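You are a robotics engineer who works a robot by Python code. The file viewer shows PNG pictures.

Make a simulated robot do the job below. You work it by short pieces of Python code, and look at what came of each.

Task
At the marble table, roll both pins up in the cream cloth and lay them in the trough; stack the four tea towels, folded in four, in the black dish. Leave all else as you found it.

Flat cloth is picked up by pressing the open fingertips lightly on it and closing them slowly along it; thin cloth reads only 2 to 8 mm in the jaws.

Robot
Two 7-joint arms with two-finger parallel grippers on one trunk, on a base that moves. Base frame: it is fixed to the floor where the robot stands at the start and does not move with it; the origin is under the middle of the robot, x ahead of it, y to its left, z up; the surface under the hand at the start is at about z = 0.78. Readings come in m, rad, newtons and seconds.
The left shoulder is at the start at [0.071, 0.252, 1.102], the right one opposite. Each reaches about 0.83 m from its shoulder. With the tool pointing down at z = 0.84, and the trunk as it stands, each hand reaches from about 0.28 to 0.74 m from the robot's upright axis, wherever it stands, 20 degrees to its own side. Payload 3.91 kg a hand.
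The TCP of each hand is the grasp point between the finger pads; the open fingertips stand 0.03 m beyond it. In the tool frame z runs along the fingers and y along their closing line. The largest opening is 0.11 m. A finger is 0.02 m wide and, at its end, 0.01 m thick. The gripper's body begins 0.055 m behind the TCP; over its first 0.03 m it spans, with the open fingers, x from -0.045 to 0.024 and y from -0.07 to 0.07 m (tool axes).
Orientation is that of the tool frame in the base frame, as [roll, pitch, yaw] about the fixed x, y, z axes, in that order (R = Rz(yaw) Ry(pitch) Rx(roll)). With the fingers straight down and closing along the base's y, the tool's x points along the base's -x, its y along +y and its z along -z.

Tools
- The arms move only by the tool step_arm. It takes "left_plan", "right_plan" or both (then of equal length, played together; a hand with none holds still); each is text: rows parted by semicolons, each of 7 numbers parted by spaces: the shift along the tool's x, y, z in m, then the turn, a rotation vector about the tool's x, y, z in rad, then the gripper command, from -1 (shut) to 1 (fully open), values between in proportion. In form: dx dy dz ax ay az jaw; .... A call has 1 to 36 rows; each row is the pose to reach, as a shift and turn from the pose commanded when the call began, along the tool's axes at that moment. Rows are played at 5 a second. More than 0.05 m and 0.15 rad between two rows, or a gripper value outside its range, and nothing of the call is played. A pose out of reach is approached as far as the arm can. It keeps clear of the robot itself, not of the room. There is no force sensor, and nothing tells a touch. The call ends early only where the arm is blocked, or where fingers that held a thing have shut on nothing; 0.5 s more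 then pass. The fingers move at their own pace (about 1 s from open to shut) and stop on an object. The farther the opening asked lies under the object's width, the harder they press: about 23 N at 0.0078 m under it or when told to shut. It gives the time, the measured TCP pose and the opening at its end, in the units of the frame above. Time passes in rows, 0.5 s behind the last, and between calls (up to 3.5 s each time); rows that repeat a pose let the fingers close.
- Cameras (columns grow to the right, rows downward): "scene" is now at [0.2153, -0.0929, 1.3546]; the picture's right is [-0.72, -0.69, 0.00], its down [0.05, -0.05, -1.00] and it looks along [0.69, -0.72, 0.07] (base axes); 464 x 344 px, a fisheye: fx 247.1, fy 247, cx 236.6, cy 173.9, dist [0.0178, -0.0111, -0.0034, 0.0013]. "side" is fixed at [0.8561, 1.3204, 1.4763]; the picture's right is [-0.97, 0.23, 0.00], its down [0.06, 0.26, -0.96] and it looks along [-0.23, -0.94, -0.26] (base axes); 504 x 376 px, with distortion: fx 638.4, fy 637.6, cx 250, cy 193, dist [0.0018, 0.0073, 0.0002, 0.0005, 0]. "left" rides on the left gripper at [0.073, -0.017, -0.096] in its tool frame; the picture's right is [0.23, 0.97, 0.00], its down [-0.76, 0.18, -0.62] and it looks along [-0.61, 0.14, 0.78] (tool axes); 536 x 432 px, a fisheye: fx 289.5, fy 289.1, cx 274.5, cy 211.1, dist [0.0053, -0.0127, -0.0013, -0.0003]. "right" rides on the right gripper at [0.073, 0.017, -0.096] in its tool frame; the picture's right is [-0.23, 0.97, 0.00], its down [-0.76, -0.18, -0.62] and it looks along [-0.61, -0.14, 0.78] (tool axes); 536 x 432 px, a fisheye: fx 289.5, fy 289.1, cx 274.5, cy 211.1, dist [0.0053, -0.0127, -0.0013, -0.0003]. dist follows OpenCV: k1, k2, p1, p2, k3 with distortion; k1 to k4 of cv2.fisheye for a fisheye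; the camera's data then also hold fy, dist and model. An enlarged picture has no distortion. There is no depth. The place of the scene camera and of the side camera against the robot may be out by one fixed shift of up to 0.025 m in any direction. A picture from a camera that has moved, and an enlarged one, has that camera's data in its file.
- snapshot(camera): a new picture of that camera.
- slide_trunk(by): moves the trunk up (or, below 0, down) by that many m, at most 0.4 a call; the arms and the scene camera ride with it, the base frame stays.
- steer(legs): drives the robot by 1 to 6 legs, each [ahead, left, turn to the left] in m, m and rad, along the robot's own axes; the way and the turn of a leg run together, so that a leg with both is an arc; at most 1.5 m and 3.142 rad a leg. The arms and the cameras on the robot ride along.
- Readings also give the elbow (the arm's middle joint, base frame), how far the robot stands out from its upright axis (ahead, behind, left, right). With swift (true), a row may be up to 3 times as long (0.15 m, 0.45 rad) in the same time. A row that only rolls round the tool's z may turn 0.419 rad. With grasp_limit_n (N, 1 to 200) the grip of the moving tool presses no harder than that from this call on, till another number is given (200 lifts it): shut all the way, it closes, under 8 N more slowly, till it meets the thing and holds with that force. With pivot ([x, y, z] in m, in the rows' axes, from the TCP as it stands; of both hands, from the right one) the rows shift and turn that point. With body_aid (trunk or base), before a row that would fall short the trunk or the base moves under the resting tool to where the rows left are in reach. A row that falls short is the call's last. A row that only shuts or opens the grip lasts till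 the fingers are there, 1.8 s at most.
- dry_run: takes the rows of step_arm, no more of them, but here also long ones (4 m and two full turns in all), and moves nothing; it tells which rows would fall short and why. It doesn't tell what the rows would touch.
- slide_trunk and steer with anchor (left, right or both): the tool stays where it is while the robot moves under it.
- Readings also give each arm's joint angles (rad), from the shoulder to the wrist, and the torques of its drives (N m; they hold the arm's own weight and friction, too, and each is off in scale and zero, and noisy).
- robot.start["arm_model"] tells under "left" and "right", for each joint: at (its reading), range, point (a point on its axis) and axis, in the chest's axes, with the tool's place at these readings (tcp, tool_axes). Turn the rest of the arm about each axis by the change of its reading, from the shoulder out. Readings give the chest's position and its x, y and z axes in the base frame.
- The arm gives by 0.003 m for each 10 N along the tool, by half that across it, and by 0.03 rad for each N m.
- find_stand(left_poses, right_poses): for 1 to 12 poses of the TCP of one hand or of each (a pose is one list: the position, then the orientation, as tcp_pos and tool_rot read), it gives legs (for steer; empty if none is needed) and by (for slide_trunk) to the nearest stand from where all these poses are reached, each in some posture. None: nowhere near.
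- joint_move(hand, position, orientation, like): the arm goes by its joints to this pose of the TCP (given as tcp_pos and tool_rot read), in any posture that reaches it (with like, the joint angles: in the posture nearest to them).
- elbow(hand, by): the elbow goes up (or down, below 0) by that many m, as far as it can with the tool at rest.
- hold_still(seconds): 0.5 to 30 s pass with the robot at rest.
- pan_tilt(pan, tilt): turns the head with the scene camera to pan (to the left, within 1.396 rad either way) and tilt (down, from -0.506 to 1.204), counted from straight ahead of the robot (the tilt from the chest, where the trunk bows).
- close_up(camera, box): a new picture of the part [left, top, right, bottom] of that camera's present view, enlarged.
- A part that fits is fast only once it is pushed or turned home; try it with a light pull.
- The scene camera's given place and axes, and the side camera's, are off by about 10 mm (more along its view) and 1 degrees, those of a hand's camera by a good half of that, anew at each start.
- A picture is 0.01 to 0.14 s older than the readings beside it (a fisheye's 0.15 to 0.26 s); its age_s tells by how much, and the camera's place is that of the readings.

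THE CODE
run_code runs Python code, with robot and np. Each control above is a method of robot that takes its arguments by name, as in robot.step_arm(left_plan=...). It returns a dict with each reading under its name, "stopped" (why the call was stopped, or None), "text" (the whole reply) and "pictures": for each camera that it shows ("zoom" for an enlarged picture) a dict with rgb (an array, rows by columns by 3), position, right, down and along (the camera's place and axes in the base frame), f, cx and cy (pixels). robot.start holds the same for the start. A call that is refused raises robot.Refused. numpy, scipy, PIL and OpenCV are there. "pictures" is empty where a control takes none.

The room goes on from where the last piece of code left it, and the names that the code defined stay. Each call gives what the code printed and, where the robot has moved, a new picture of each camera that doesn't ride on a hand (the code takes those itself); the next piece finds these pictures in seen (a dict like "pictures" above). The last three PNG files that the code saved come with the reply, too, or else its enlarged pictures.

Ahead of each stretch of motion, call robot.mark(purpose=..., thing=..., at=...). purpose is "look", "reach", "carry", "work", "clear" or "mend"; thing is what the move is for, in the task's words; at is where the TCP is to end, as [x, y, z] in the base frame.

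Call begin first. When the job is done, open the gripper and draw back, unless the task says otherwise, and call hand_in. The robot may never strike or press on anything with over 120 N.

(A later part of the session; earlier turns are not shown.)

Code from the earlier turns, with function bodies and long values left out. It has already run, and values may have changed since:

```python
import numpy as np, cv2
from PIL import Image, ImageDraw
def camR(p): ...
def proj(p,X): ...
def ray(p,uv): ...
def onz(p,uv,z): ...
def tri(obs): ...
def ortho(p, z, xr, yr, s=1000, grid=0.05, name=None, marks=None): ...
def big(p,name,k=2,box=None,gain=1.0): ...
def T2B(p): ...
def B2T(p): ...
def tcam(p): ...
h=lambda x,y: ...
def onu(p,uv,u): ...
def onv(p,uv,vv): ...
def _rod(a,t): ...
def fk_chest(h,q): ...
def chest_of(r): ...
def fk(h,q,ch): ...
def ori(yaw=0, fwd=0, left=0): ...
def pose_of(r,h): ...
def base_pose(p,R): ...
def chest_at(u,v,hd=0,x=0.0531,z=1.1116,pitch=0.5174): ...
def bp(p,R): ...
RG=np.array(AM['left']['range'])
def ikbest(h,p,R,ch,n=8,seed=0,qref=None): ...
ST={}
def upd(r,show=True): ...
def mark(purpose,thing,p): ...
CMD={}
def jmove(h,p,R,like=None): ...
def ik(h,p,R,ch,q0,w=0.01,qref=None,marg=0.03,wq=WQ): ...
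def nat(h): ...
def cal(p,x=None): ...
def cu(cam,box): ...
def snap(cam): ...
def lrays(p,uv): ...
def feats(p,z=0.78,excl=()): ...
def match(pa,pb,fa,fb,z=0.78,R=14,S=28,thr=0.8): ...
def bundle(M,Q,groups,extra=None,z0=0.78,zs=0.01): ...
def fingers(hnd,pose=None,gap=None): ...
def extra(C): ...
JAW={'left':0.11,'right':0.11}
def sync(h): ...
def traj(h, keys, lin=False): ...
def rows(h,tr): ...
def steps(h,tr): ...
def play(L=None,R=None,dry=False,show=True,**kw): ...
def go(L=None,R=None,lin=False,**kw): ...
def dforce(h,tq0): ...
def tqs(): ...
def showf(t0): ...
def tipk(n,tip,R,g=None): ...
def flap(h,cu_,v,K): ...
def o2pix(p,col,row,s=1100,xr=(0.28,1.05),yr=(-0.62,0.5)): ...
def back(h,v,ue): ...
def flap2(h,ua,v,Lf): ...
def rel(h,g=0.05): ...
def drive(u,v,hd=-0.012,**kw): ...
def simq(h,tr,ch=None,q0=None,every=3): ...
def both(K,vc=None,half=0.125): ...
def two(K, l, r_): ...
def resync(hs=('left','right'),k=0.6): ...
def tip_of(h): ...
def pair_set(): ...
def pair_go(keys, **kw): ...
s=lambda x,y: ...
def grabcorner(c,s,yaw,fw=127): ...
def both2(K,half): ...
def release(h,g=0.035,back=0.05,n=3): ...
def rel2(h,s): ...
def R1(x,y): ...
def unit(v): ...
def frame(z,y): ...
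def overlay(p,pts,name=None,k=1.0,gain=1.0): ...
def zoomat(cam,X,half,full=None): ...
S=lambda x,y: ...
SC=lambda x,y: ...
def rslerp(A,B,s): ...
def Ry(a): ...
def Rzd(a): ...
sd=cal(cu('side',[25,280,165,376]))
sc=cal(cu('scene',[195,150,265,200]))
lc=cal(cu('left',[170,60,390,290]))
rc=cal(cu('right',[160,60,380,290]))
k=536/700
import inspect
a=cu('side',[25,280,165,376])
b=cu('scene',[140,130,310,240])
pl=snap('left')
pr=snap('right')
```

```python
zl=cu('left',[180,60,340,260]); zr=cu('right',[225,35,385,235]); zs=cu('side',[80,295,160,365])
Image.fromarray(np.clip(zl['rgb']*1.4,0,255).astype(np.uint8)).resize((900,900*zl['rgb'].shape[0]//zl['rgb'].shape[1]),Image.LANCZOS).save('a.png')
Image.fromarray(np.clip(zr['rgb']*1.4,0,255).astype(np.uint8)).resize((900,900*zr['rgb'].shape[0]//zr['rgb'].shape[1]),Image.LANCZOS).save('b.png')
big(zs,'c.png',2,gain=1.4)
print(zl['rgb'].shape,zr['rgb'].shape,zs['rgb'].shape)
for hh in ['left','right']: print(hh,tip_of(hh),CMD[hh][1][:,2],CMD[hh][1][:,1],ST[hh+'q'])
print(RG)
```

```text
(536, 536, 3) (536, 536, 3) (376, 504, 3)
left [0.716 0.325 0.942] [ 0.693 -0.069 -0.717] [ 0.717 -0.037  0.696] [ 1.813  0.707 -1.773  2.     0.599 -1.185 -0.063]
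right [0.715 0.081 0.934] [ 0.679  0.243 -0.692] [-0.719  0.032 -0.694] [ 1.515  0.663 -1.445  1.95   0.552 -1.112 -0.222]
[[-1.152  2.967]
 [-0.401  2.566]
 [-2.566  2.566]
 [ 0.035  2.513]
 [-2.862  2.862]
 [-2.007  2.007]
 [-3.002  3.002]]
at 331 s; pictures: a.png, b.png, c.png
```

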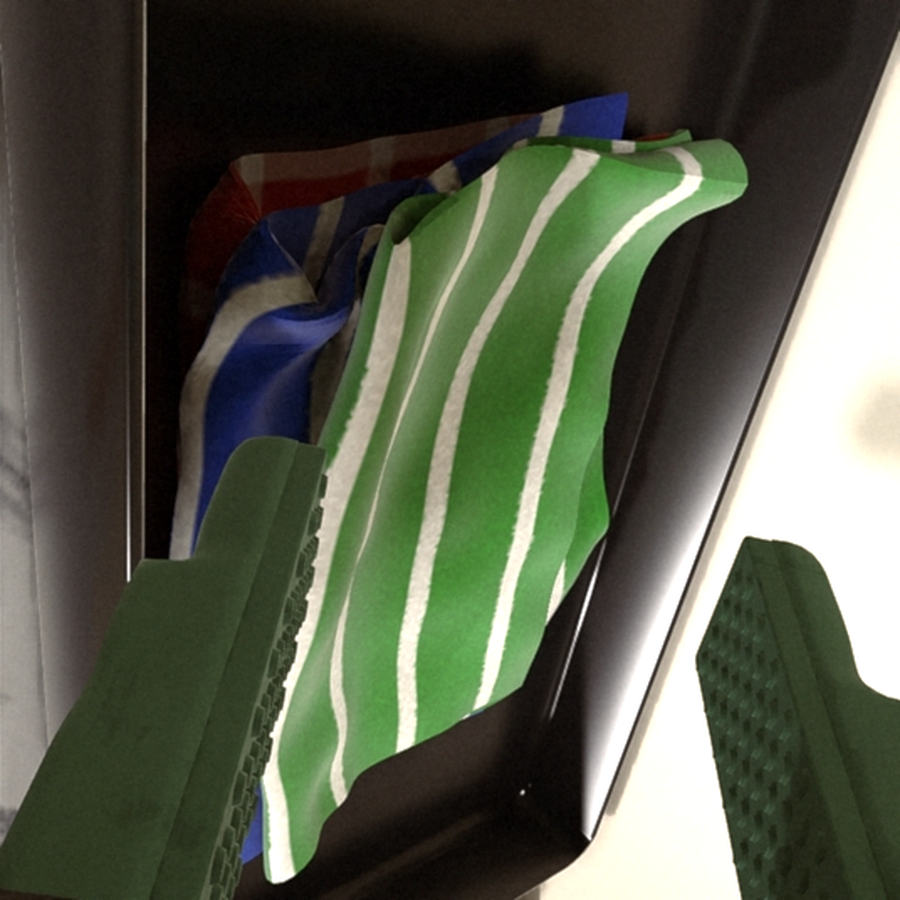

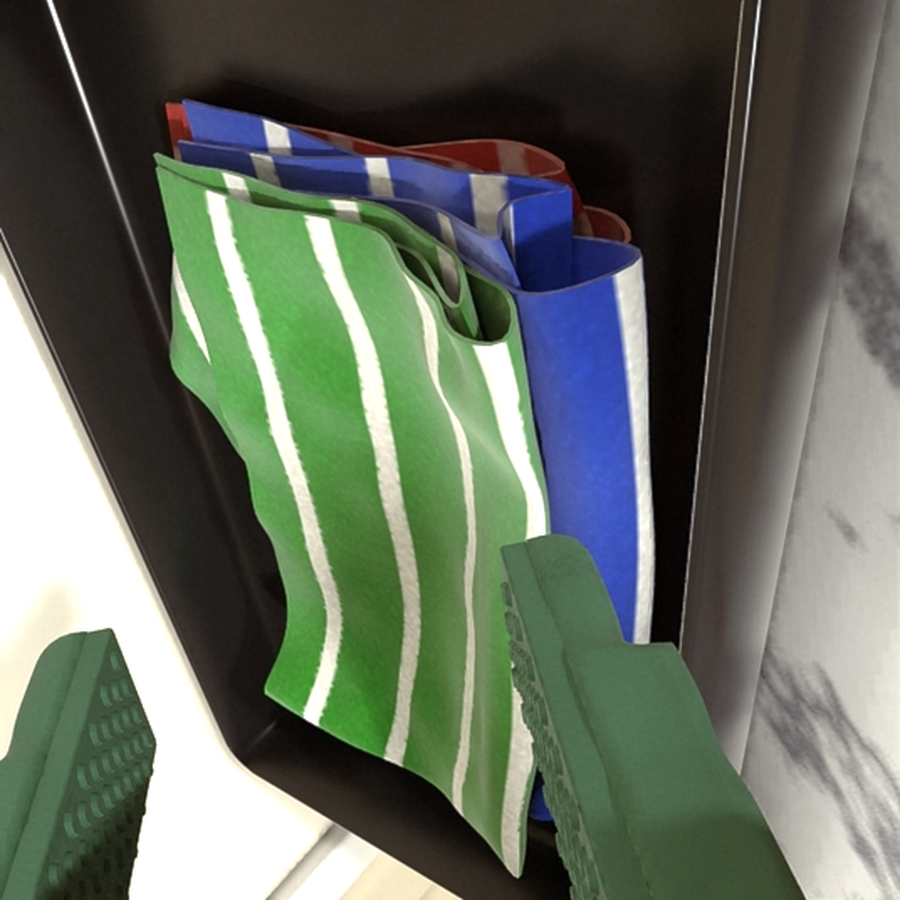

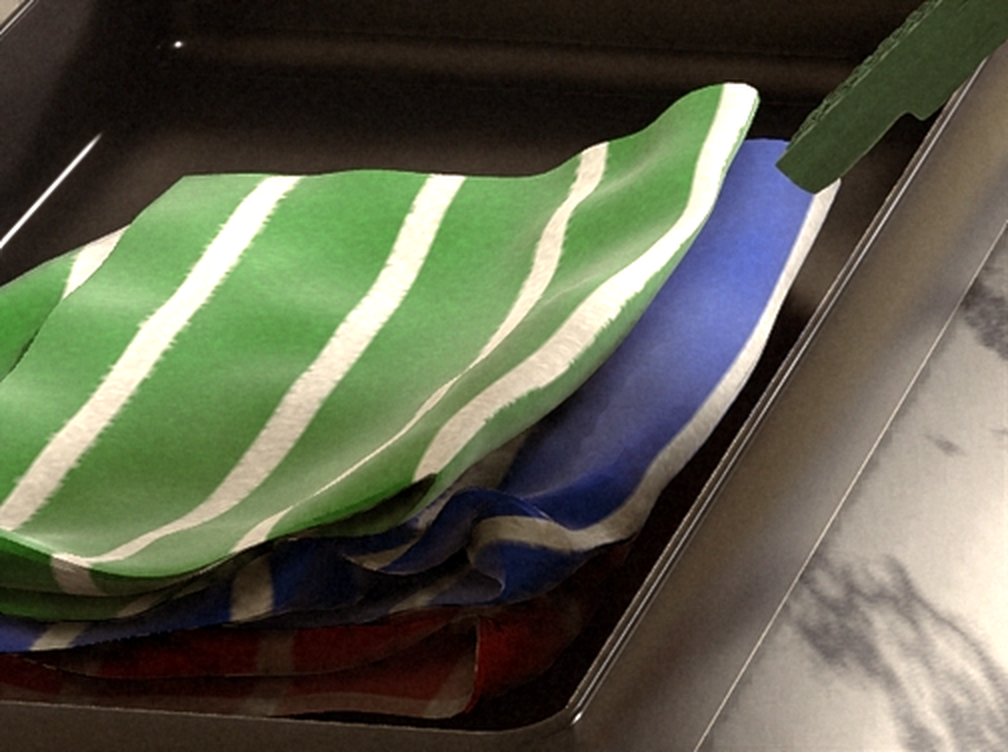

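```python
FW=48
RL=ori(-90,FW); RR=ori(90,FW)
zt=RL[:,2]; yup=np.array([np.cos(np.radians(FW)),0,np.sin(np.radians(FW))])
EL=np.array([0.773,0.288,0.838]); ER=np.array([0.764,0.140,0.832])
G=0.036
def pre(E,d,off=0.008,G=G): return E+zt*d+yup*(G/2-off)
L=[tipk(3,pre(EL,-0.06),RL,G),tipk(3,pre(EL,-0.014),RL,G)]
R=[tipk(3,pre(ER,-0.06),RR,G),tipk(3,pre(ER,-0.014),RR,G)]
print(pre(EL,-0.06),pre(EL,-0.014),pre(ER,-0.06),pre(ER,-0.014))
go(L,R,dry=True)
for hh,K in (('left',L),('right',R)): simq(hh,traj(hh,K))
```

```text
[0.735 0.288 0.886] [0.769 0.288 0.855] [0.726 0.14  0.88 ] [0.76  0.14  0.849]
6 rows {'left': (np.float64(0.03), 0.05), 'right': (np.float64(0.039), 0.123)}
every row is in reach
left 2 [ 1.69  0.52 -1.81  1.82  0.41 -1.24  0.09] e 0.0 0.0 elb [0.49 0.57 1.13] wr [0.57 0.29 1.03]
left 5 [ 1.65  0.46 -1.82  1.63  0.39 -1.12  0.06] e 0.0 0.0 elb [0.49 0.55 1.11] wr [0.61 0.29 1.  ]
right 2 [ 1.47  0.33 -1.56  1.71  0.3  -1.38 -0.08] e 0.0 0.0 elb [ 0.48 -0.15  1.06] wr [0.56 0.14 1.03]
right 5 [ 1.45  0.28 -1.57  1.52  0.29 -1.24 -0.1 ] e 0.0 0.0 elb [ 0.48 -0.14  1.05] wr [0.6  0.14 1.  ]
at 331 s; pictures: scene, side
```

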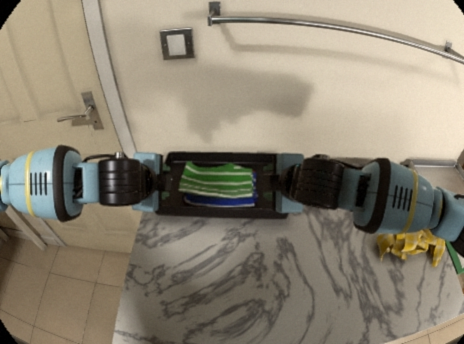

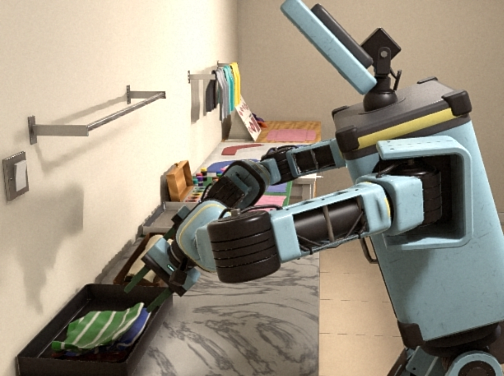

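```python
FW=42
RL=ori(-90,FW); RR=ori(90,FW)
zt=RL[:,2]; yup=np.array([np.cos(np.radians(FW)),0,np.sin(np.radians(FW))])
G=0.034
def pre(E,d,off=0.007,G=G): return E+zt*d+yup*(G/2-off)
L=[tipk(3,pre(EL,-0.05),RL,G),tipk(2,pre(EL,-0.014),RL,G)]
R=[tipk(3,pre(ER,-0.05),RR,G),tipk(2,pre(ER,-0.014),RR,G)]
mark('mend','green tea towel',L[-1][1])
go(L,R)
t0=tqs()
zl=cu('left',[170,110,370,310]); zr=cu('right',[180,110,380,310]); zs=cu('side',[70,280,170,365])
Image.fromarray(np.clip(zl['rgb']*1.3,0,255).astype(np.uint8)).resize((900,900),Image.LANCZOS).save('a.png')
Image.fromarray(np.clip(zr['rgb']*1.3,0,255).astype(np.uint8)).resize((900,900),Image.LANCZOS).save('b.png')
big(zs,'c.png',2,gain=1.4)
```

```text
t 332.9 stopped: None base [ 0.146  0.181 -0.009] chest [0.169 0.181 1.208] pitch 0.337
  left [0.7517, 0.2877, 0.8774] z [ 0.669  0.002 -0.743] y [0.743 0.005 0.669] gap 0.0338 q [ 1.68  0.45 -1.81  1.58  0.56 -1.09 -0.04] elb [0.494 0.546 1.123]
  right [0.7424, 0.1409, 0.8712] z [ 0.669  0.001 -0.743] y [-0.743 -0.001 -0.669] gap 0.0335 q [ 1.48  0.27 -1.55  1.47  0.44 -1.23 -0.18] elb [ 0.484 -0.133  1.066]
   left err mm [ 0.7 -0.3  0. ] rot [-0.002  0.     0.005] tq [20.73  0.2   5.57  3.1  -0.46 -0.1   0.04]
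   right err mm [ 0.5  0.9 -0.2] rot [-0.     0.     0.001] tq [17.24 -0.69  8.16  2.69 -0.68  0.16  0.01]
at 333 s; pictures: scene, side, a.png, b.png, c.png
```

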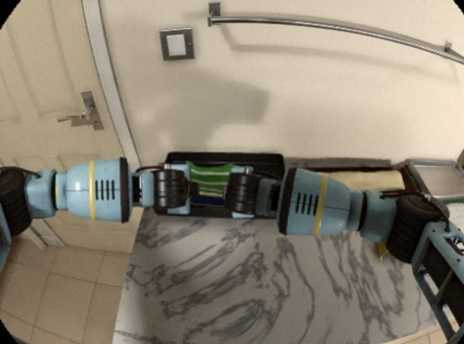

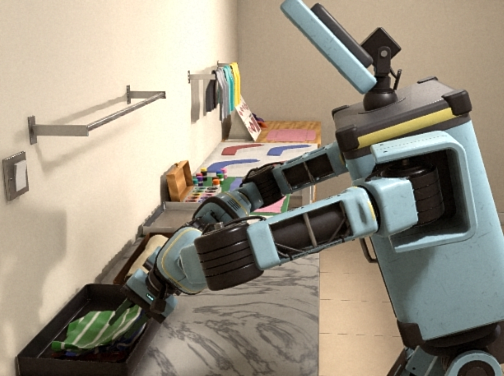

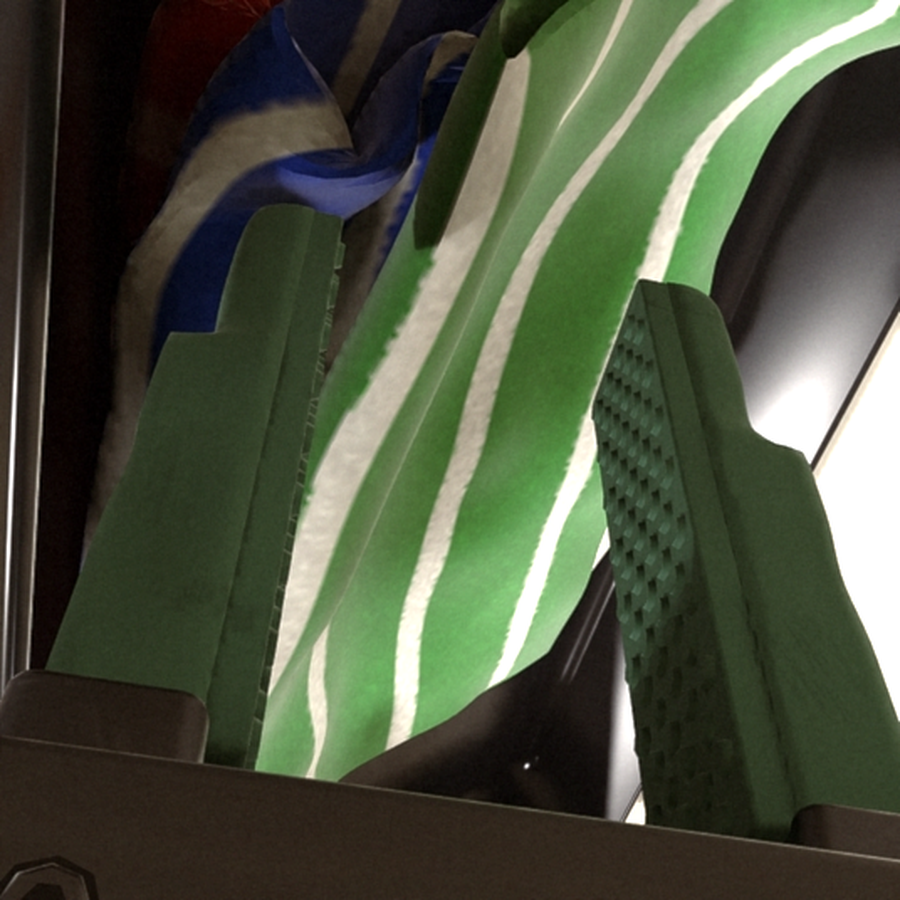

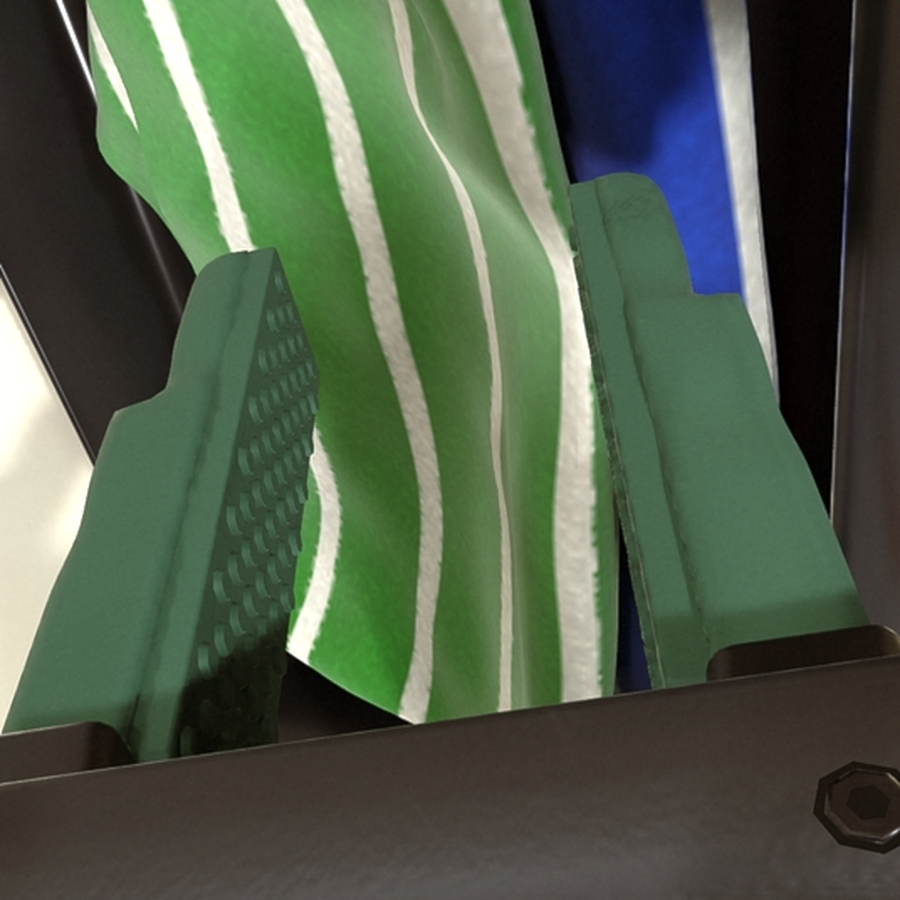

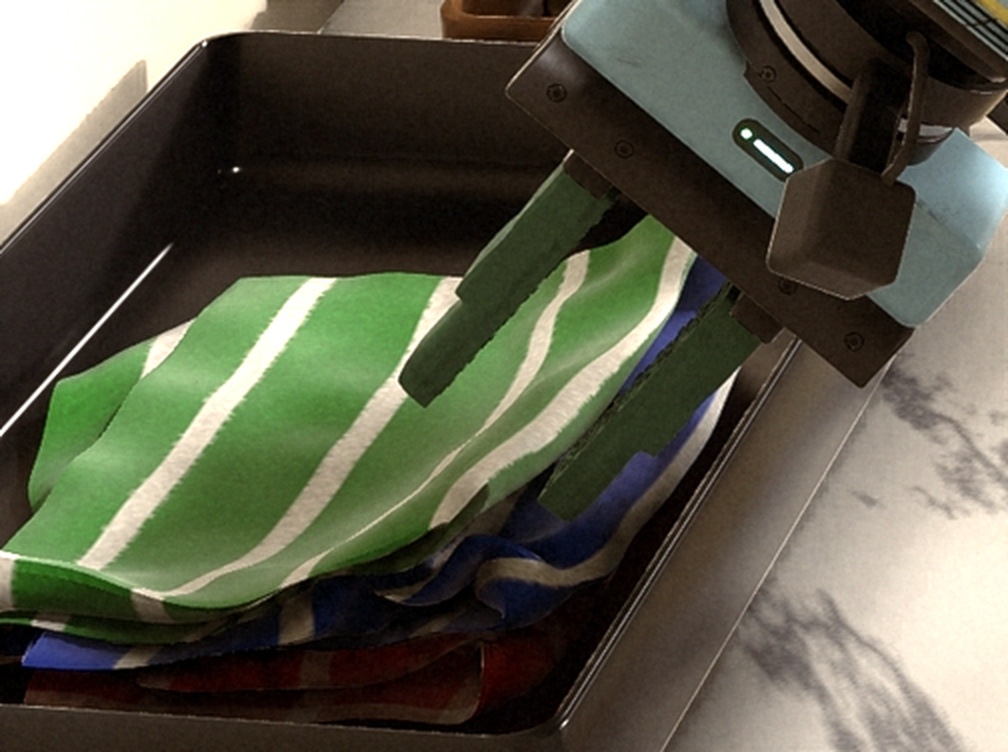

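```python
k=536/900
for p,pts in ((zr,[(852,5),(840,300),(833,510)]),(zl,[(52,10),(38,300),(25,650)])):
    for a in pts: print(onz(cal(p),np.array(a)*k,0.831))
# fold silhouette on plane z_tool = 0.03+0.014
def onplane(p,uv,o,n):
    q=cal(p); d=ray(q,uv); c=np.array(q['position']); return c+d*((o-c)@n)/(d@n)
for hh,p,pts in (('right',zr,[(530,30),(545,120),(560,175),(572,215),(620,600)]),('left',zl,[(415,215),(385,275),(350,330),(325,372)])):
    P,Rm=ST[hh]
    for a in pts:
        for dz in (0.044,0.054):
            X=onplane(p,np.array(a)*k,P+Rm[:,2]*dz,Rm[:,2]); print(hh,a,dz,X,Rm.T@(X-P))
    for a in ([(570,185),(275,248)] if hh=='right' else [(341,218),(640,281)]):
        X=onplane(p,np.array(a)*k,P+Rm[:,2]*0.03,Rm[:,2]); print('finger',Rm.T@(X-P))
```

```text
[0.718 0.111 0.831]
[0.72  0.144 0.831]
[0.721 0.175 0.831]
[0.73  0.316 0.831]
[0.729 0.285 0.831]
[0.727 0.229 0.831]
right (530, 30) 0.044 [0.76  0.118 0.827] [0.023 0.017 0.044]
right (530, 30) 0.054 [0.766 0.122 0.82 ] [0.019 0.017 0.054]
right (545, 120) 0.044 [0.76  0.129 0.827] [0.012 0.017 0.044]
right (545, 120) 0.054 [0.766 0.134 0.82 ] [0.007 0.017 0.054]
right (560, 175) 0.044 [0.759 0.137 0.827] [0.004 0.017 0.044]
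right (560, 175) 0.054 [0.766 0.142 0.819] [-0.001  0.017  0.054]
right (572, 215) 0.044 [0.759 0.143 0.827] [-0.002  0.018  0.044]
right (572, 215) 0.054 [0.765 0.148 0.819] [-0.007  0.018  0.054]
right (620, 600) 0.044 [0.761 0.215 0.828] [-0.074  0.015  0.044]
right (620, 600) 0.054 [0.767 0.225 0.821] [-0.084  0.015  0.054]
finger [0.009 0.018 0.03 ]
finger [ 0.009 -0.017  0.03 ]
left (415, 215) 0.044 [0.774 0.291 0.839] [ 0.003 -0.009  0.044]
left (415, 215) 0.054 [0.782 0.286 0.832] [-0.002 -0.008  0.054]
left (385, 275) 0.044 [0.773 0.282 0.837] [-0.006 -0.011  0.044]
left (385, 275) 0.054 [0.78  0.276 0.83 ] [-0.012 -0.011  0.054]
left (350, 330) 0.044 [0.771 0.272 0.835] [-0.015 -0.014  0.044]
left (350, 330) 0.054 [0.778 0.266 0.828] [-0.022 -0.014  0.054]
left (325, 372) 0.044 [0.769 0.265 0.834] [-0.023 -0.016  0.044]
left (325, 372) 0.054 [0.776 0.258 0.826] [-0.03  -0.016  0.054]
finger [ 0.008 -0.018  0.03 ]
finger [0.008 0.017 0.03 ]
at 333 s; pictures: none, as the robot has not moved
```

```python
L=[tipk(2,pre(EL,0.008,0.006),RL,G),tipk(2,pre(EL,0.017,0.006)+[0.004,0,0],RL,G)]
R=[tipk(1,pre(ER,-0.008,0.011),RR,G),tipk(1,pre(ER,0.006,0.011),RR,G),tipk(2,pre(ER,0.015,0.011)+[0.006,0,0],RR,G)]
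mark('mend','green tea towel',L[-1][1])
go(L,R); showf(t0)
zl=cu('left',[170,110,370,310]); zr=cu('right',[180,110,380,310]); zs=cu('side',[70,280,170,365])
Image.fromarray(np.clip(zl['rgb']*1.3,0,255).astype(np.uint8)).resize((900,900),Image.LANCZOS).save('a.png')
Image.fromarray(np.clip(zr['rgb']*1.3,0,255).astype(np.uint8)).resize((900,900),Image.LANCZOS).save('b.png')
big(zs,'c.png',2,gain=1.4)
```

```text
t 334.1 stopped: None base [ 0.146  0.181 -0.009] chest [0.169 0.181 1.208] pitch 0.336
  left [0.7773, 0.2878, 0.8554] z [ 0.667  0.002 -0.745] y [0.745 0.006 0.667] gap 0.0338 q [ 1.64  0.39 -1.8   1.42  0.57 -1.   -0.08] elb [0.497 0.53  1.111]
  right [0.7638, 0.1407, 0.8475] z [ 0.669  0.001 -0.743] y [-0.743 -0.001 -0.669] gap 0.0335 q [ 1.46  0.22 -1.56  1.32  0.43 -1.13 -0.22] elb [ 0.483 -0.117  1.058]
   left err mm [ 0.8 -0.2  0.4] rot [-0.002  0.002  0.006] tq [21.25 -0.99  5.36  2.19 -0.28  0.01 -0.07]
   right err mm [-0.6  0.7  0.3] rot [-0.     0.     0.001] tq [18.6  -0.91  7.61  2.68 -0.66  0.09  0.  ]
force {'left': array([-7.1,  3.3,  3.9]), 'right': array([-1. , -0.3, -0.8])}
at 334 s; pictures: scene, side, a.png, b.png, c.png
```

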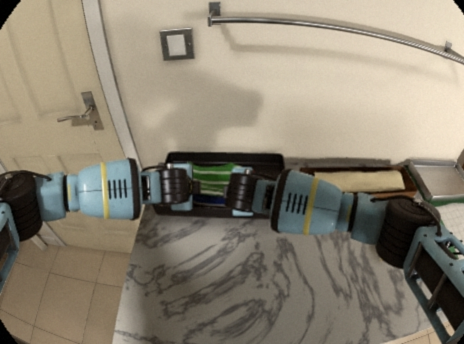

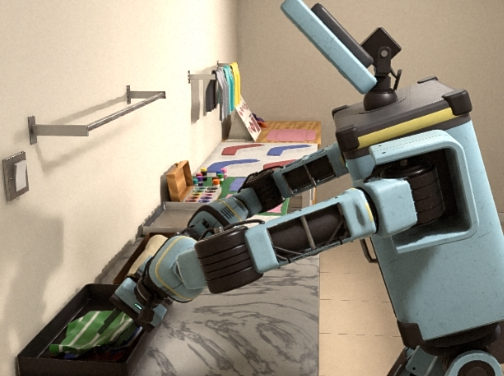

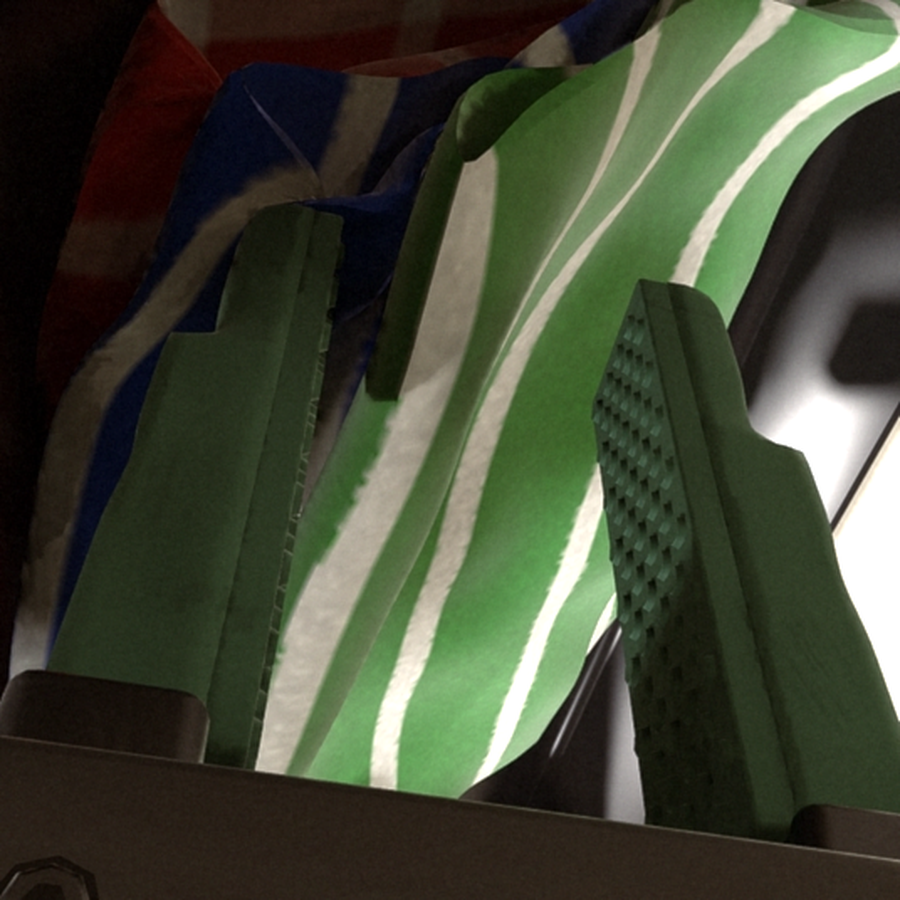

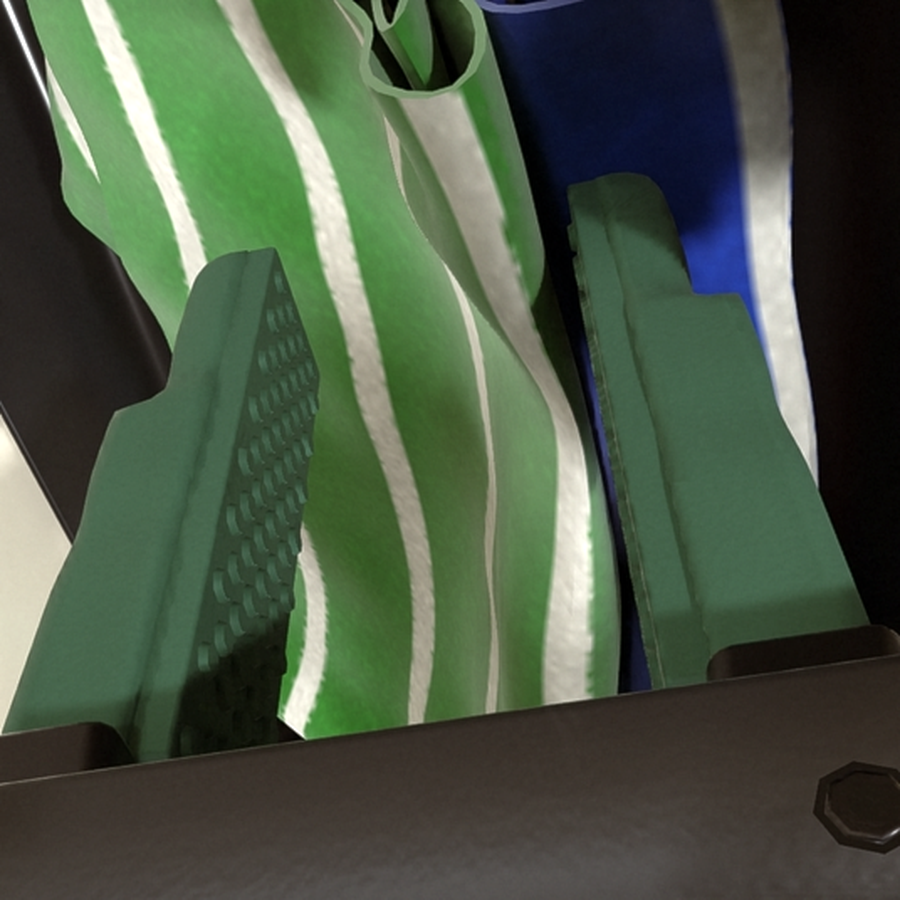

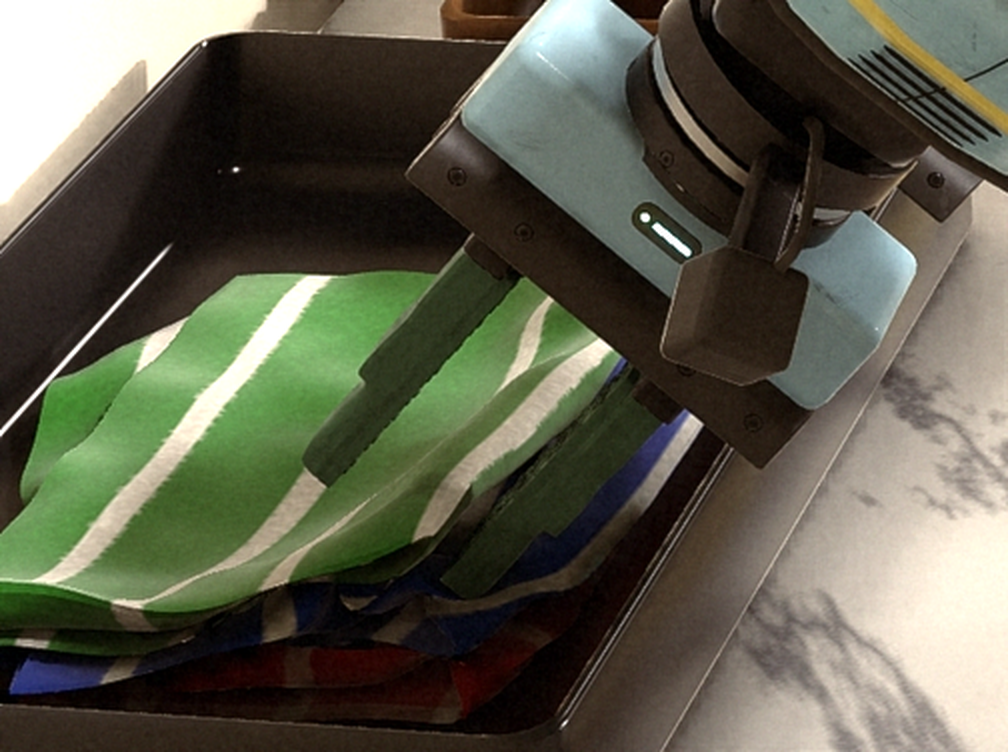

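```python
P,Rm=ST['right']
for a in [(425,95),(475,70),(520,260),(565,400)]:
    for v in (0.112,0.13,0.145,0.17):
        X=onplane(zr,np.array(a)*k,np.array([0,v,0]),np.array([0,1.,0])); print('R',a,v,X,Rm.T@(X-P))
P,Rm=ST['left']
X,e=tri([(cal(zl),np.array([478,155])*k),(cal(zs),np.array([425,538])/2)]); print(X,e,Rm.T@(X-P))
sc=cu('scene',[170,140,270,220]); big(sc,'a.png',2)
```

```text
R (425, 95) 0.112 [0.771 0.112 0.832] [0.029 0.005 0.017]
R (425, 95) 0.13 [0.805 0.13  0.8  ] [0.011 0.001 0.063]
R (425, 95) 0.145 [0.833 0.145 0.774] [-0.004 -0.002  0.101]
R (425, 95) 0.17 [0.88  0.17  0.731] [-0.029 -0.008  0.165]
R (475, 70) 0.112 [0.77  0.112 0.826] [0.029 0.01  0.02 ]
R (475, 70) 0.13 [0.803 0.13  0.792] [0.011 0.008 0.067]
R (475, 70) 0.145 [0.83  0.145 0.764] [-0.004  0.007  0.107]
R (475, 70) 0.17 [0.876 0.17  0.717] [-0.029  0.004  0.173]
R (520, 260) 0.112 [0.742 0.112 0.853] [ 0.029  0.012 -0.018]
R (520, 260) 0.13 [0.764 0.13  0.83 ] [0.011 0.011 0.013]
R (520, 260) 0.145 [0.783 0.145 0.811] [-0.004  0.01   0.039]
R (520, 260) 0.17 [0.813 0.17  0.78 ] [-0.029  0.008  0.083]
R (565, 400) 0.112 [0.729 0.112 0.865] [ 0.029  0.014 -0.036]
R (565, 400) 0.13 [0.746 0.13  0.847] [ 0.011  0.013 -0.012]
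R (565, 400) 0.145 [0.76  0.145 0.833] [-0.004  0.013  0.008]
R (565, 400) 0.17 [0.783 0.17  0.808] [-0.029  0.012  0.042]
[0.787 0.311 0.834] [0.0014, 0.0014] [ 0.023 -0.007  0.022]
at 334 s; pictures: a.png
```

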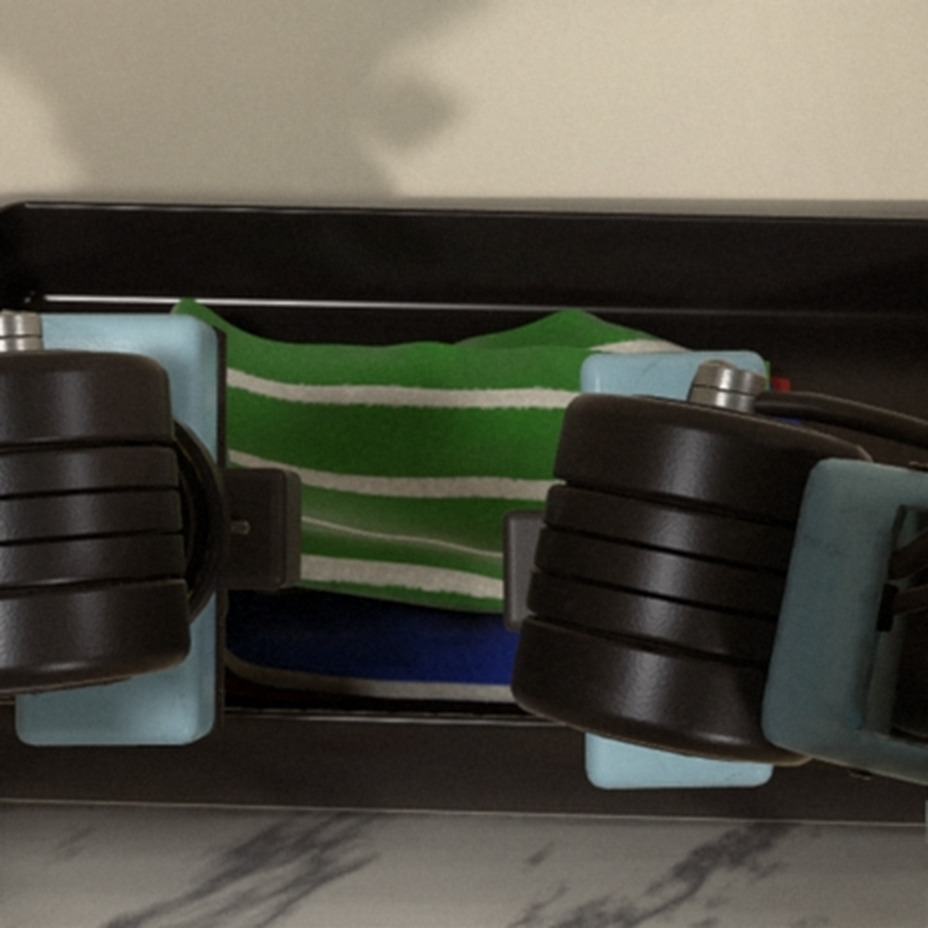

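```python
def lowtip(hh):
    p,Rm=CMD[hh]; up=Rm[:,1] if Rm[2,1]>0 else -Rm[:,1]
    return p+0.03*Rm[:,2]-up*JAW[hh]/2
def lowk(n,lt,Rm,g,gp=None):
    up=Rm[:,1] if Rm[2,1]>0 else -Rm[:,1]
    return (n,np.array(lt)-0.03*Rm[:,2]+up*(g if gp is None else gp)/2,Rm,g)
ll,lr=lowtip('left'),lowtip('right'); print(ll,lr)
RL=ori(-90,51); RR=ori(90,51)
L=[lowk(1,ll+[0.004,0,0.003],ori(-90,47),G),lowk(2,ll+[0.016,0,0.002],RL,G)]
R=[lowk(1,lr+[0.004,0,0.003],ori(90,47),G),lowk(2,lr+[0.014,0,0.002],RR,G)]
go(L,R); showf(t0)
def shots(g=1.3):
    global zl,zr,zs
    zl=cu('left',[170,110,370,310]); zr=cu('right',[180,110,380,310]); zs=cu('side',[70,280,170,365])
    Image.fromarray(np.clip(zl['rgb']*g,0,255).astype(np.uint8)).resize((900,900),Image.LANCZOS).save('a.png')
    Image.fromarray(np.clip(zr['rgb']*g,0,255).astype(np.uint8)).resize((900,900),Image.LANCZOS).save('b.png')
    big(zs,'c.png',2,gain=1.4)
shots()
```

```text
[0.784 0.288 0.821] [0.772 0.14  0.813]
t 335.5 stopped: None base [ 0.146  0.181 -0.009] chest [0.169 0.181 1.208] pitch 0.338
  left [0.7873, 0.2873, 0.8553] z [ 0.777  0.    -0.63 ] y [0.63  0.004 0.777] gap 0.0338 q [ 1.6   0.39 -1.8   1.43  0.32 -1.    0.05] elb [0.493 0.53  1.096]
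  right [0.7729, 0.141, 0.8477] z [ 0.779 -0.001 -0.627] y [-0.627 -0.003 -0.779] gap 0.0335 q [ 1.44  0.22 -1.6   1.32  0.22 -1.1  -0.08] elb [ 0.479 -0.117  1.05 ]
   left err mm [-0.  -0.7 -0.1] rot [-0.003  0.001  0.003] tq [21.92  0.23  5.31  2.98 -0.42 -0.17 -0.03]
   right err mm [-0.3  1.   0.1] rot [-0.003 -0.003  0.001] tq [18.27 -1.01  7.69  2.47 -0.62  0.03 -0.06]
force {'left': array([-0.2, -0.3, -1.2]), 'right': array([-2.4, -1.1,  0.4])}
at 336 s; pictures: scene, side, a.png, b.png, c.png
```

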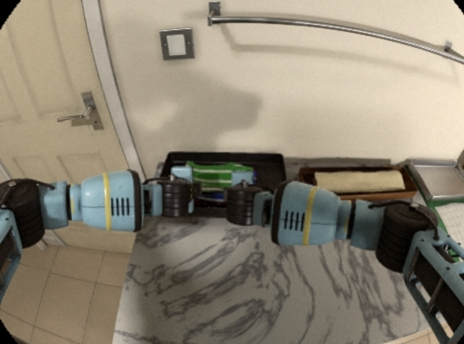

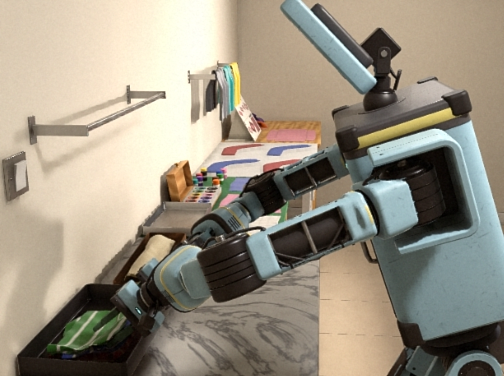

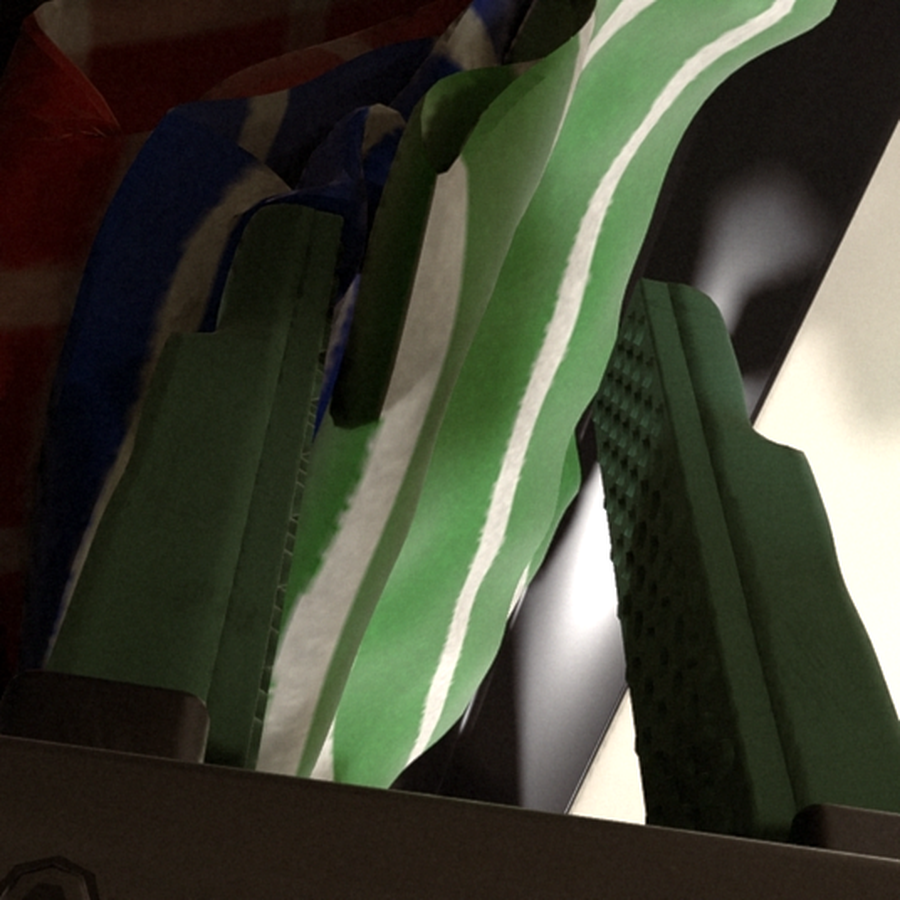

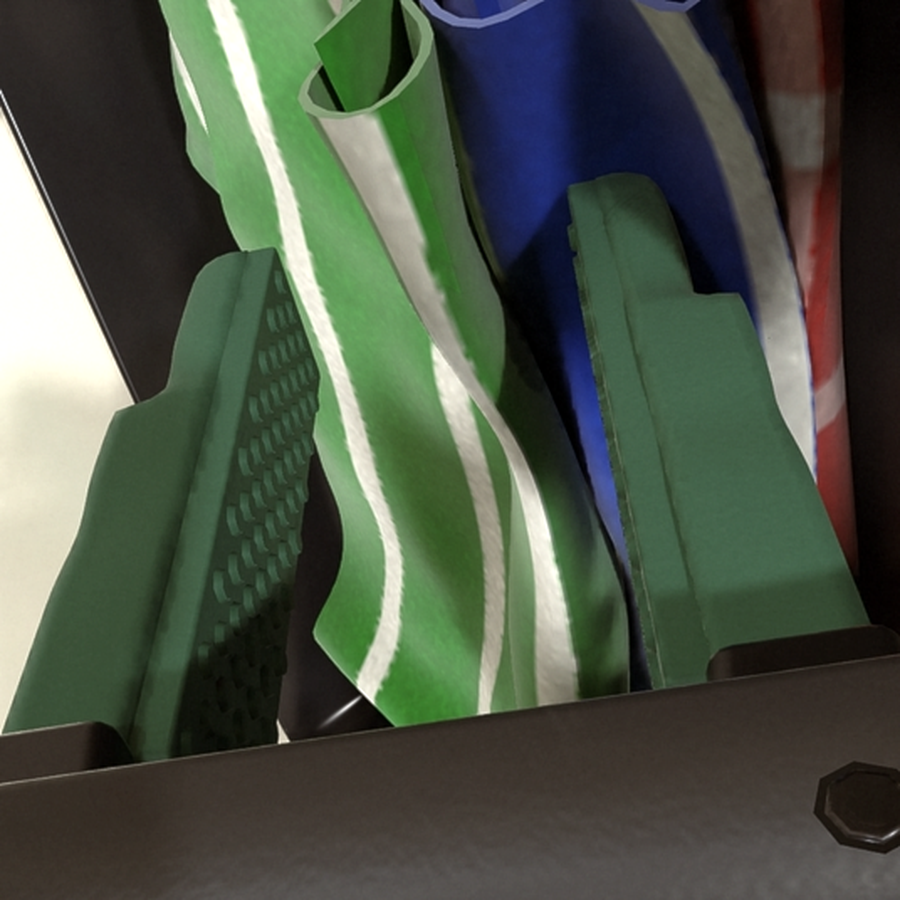

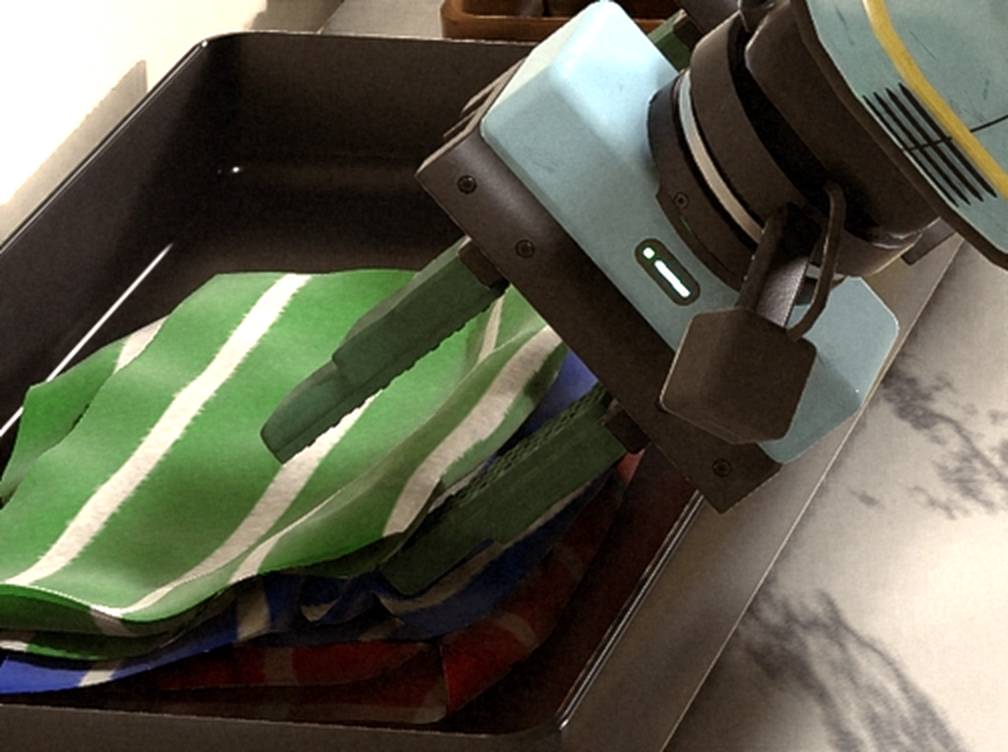

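```python
ll,lr=lowtip('left'),lowtip('right'); print(ll,lr)
ll2=ll+[0.001,0,0.008]; lr2=lr+[0.002,0,0.010]
L=[lowk(1,ll2,RL,G),lowk(1,ll2,RL,0.022,0.026),lowk(1,ll2,RL,0.011,0.016),lowk(1,ll2,RL,0.0,0.007),lowk(1,ll2,RL,0.0,0.005)]
R=[lowk(1,lr2,RR,G),lowk(1,lr2,RR,0.022,0.026),lowk(1,lr2,RR,0.011,0.016),lowk(1,lr2,RR,0.0,0.007),lowk(1,lr2,RR,0.0,0.005)]
go(L,R,lin=True); showf(t0); shots()
```

```text
[0.8   0.288 0.823] [0.786 0.14  0.815]
t 337.1 stopped: None base [ 0.146  0.181 -0.009] chest [0.169 0.181 1.208] pitch 0.337
  left [0.7802, 0.2879, 0.8525] z [ 0.778  0.002 -0.628] y [0.628 0.007 0.778] gap 0.0042 q [ 1.6   0.4  -1.83  1.45  0.31 -1.01  0.08] elb [0.492 0.532 1.097]
  right [0.7665, 0.1409, 0.8467] z [ 0.779 -0.    -0.627] y [-0.627 -0.002 -0.779] gap 0.0026 q [ 1.43  0.23 -1.6   1.35  0.21 -1.12 -0.07] elb [ 0.478 -0.121  1.048]
   left err mm [ 1.  -0.1  0.3] rot [-0.004 -0.001  0.006] tq [21.16 -0.87  5.35  2.82 -0.42 -0.18 -0.05]
   right err mm [0.4 0.9 0.4] rot [-0.002 -0.003  0.001] tq [17.89 -1.59  7.61  2.39 -0.69  0.07 -0.03]
force {'left': array([-3.9,  2.4,  2. ]), 'right': array([-4.3, -2.7,  2.2])}
at 337 s; pictures: scene, side, a.png, b.png, c.png
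```

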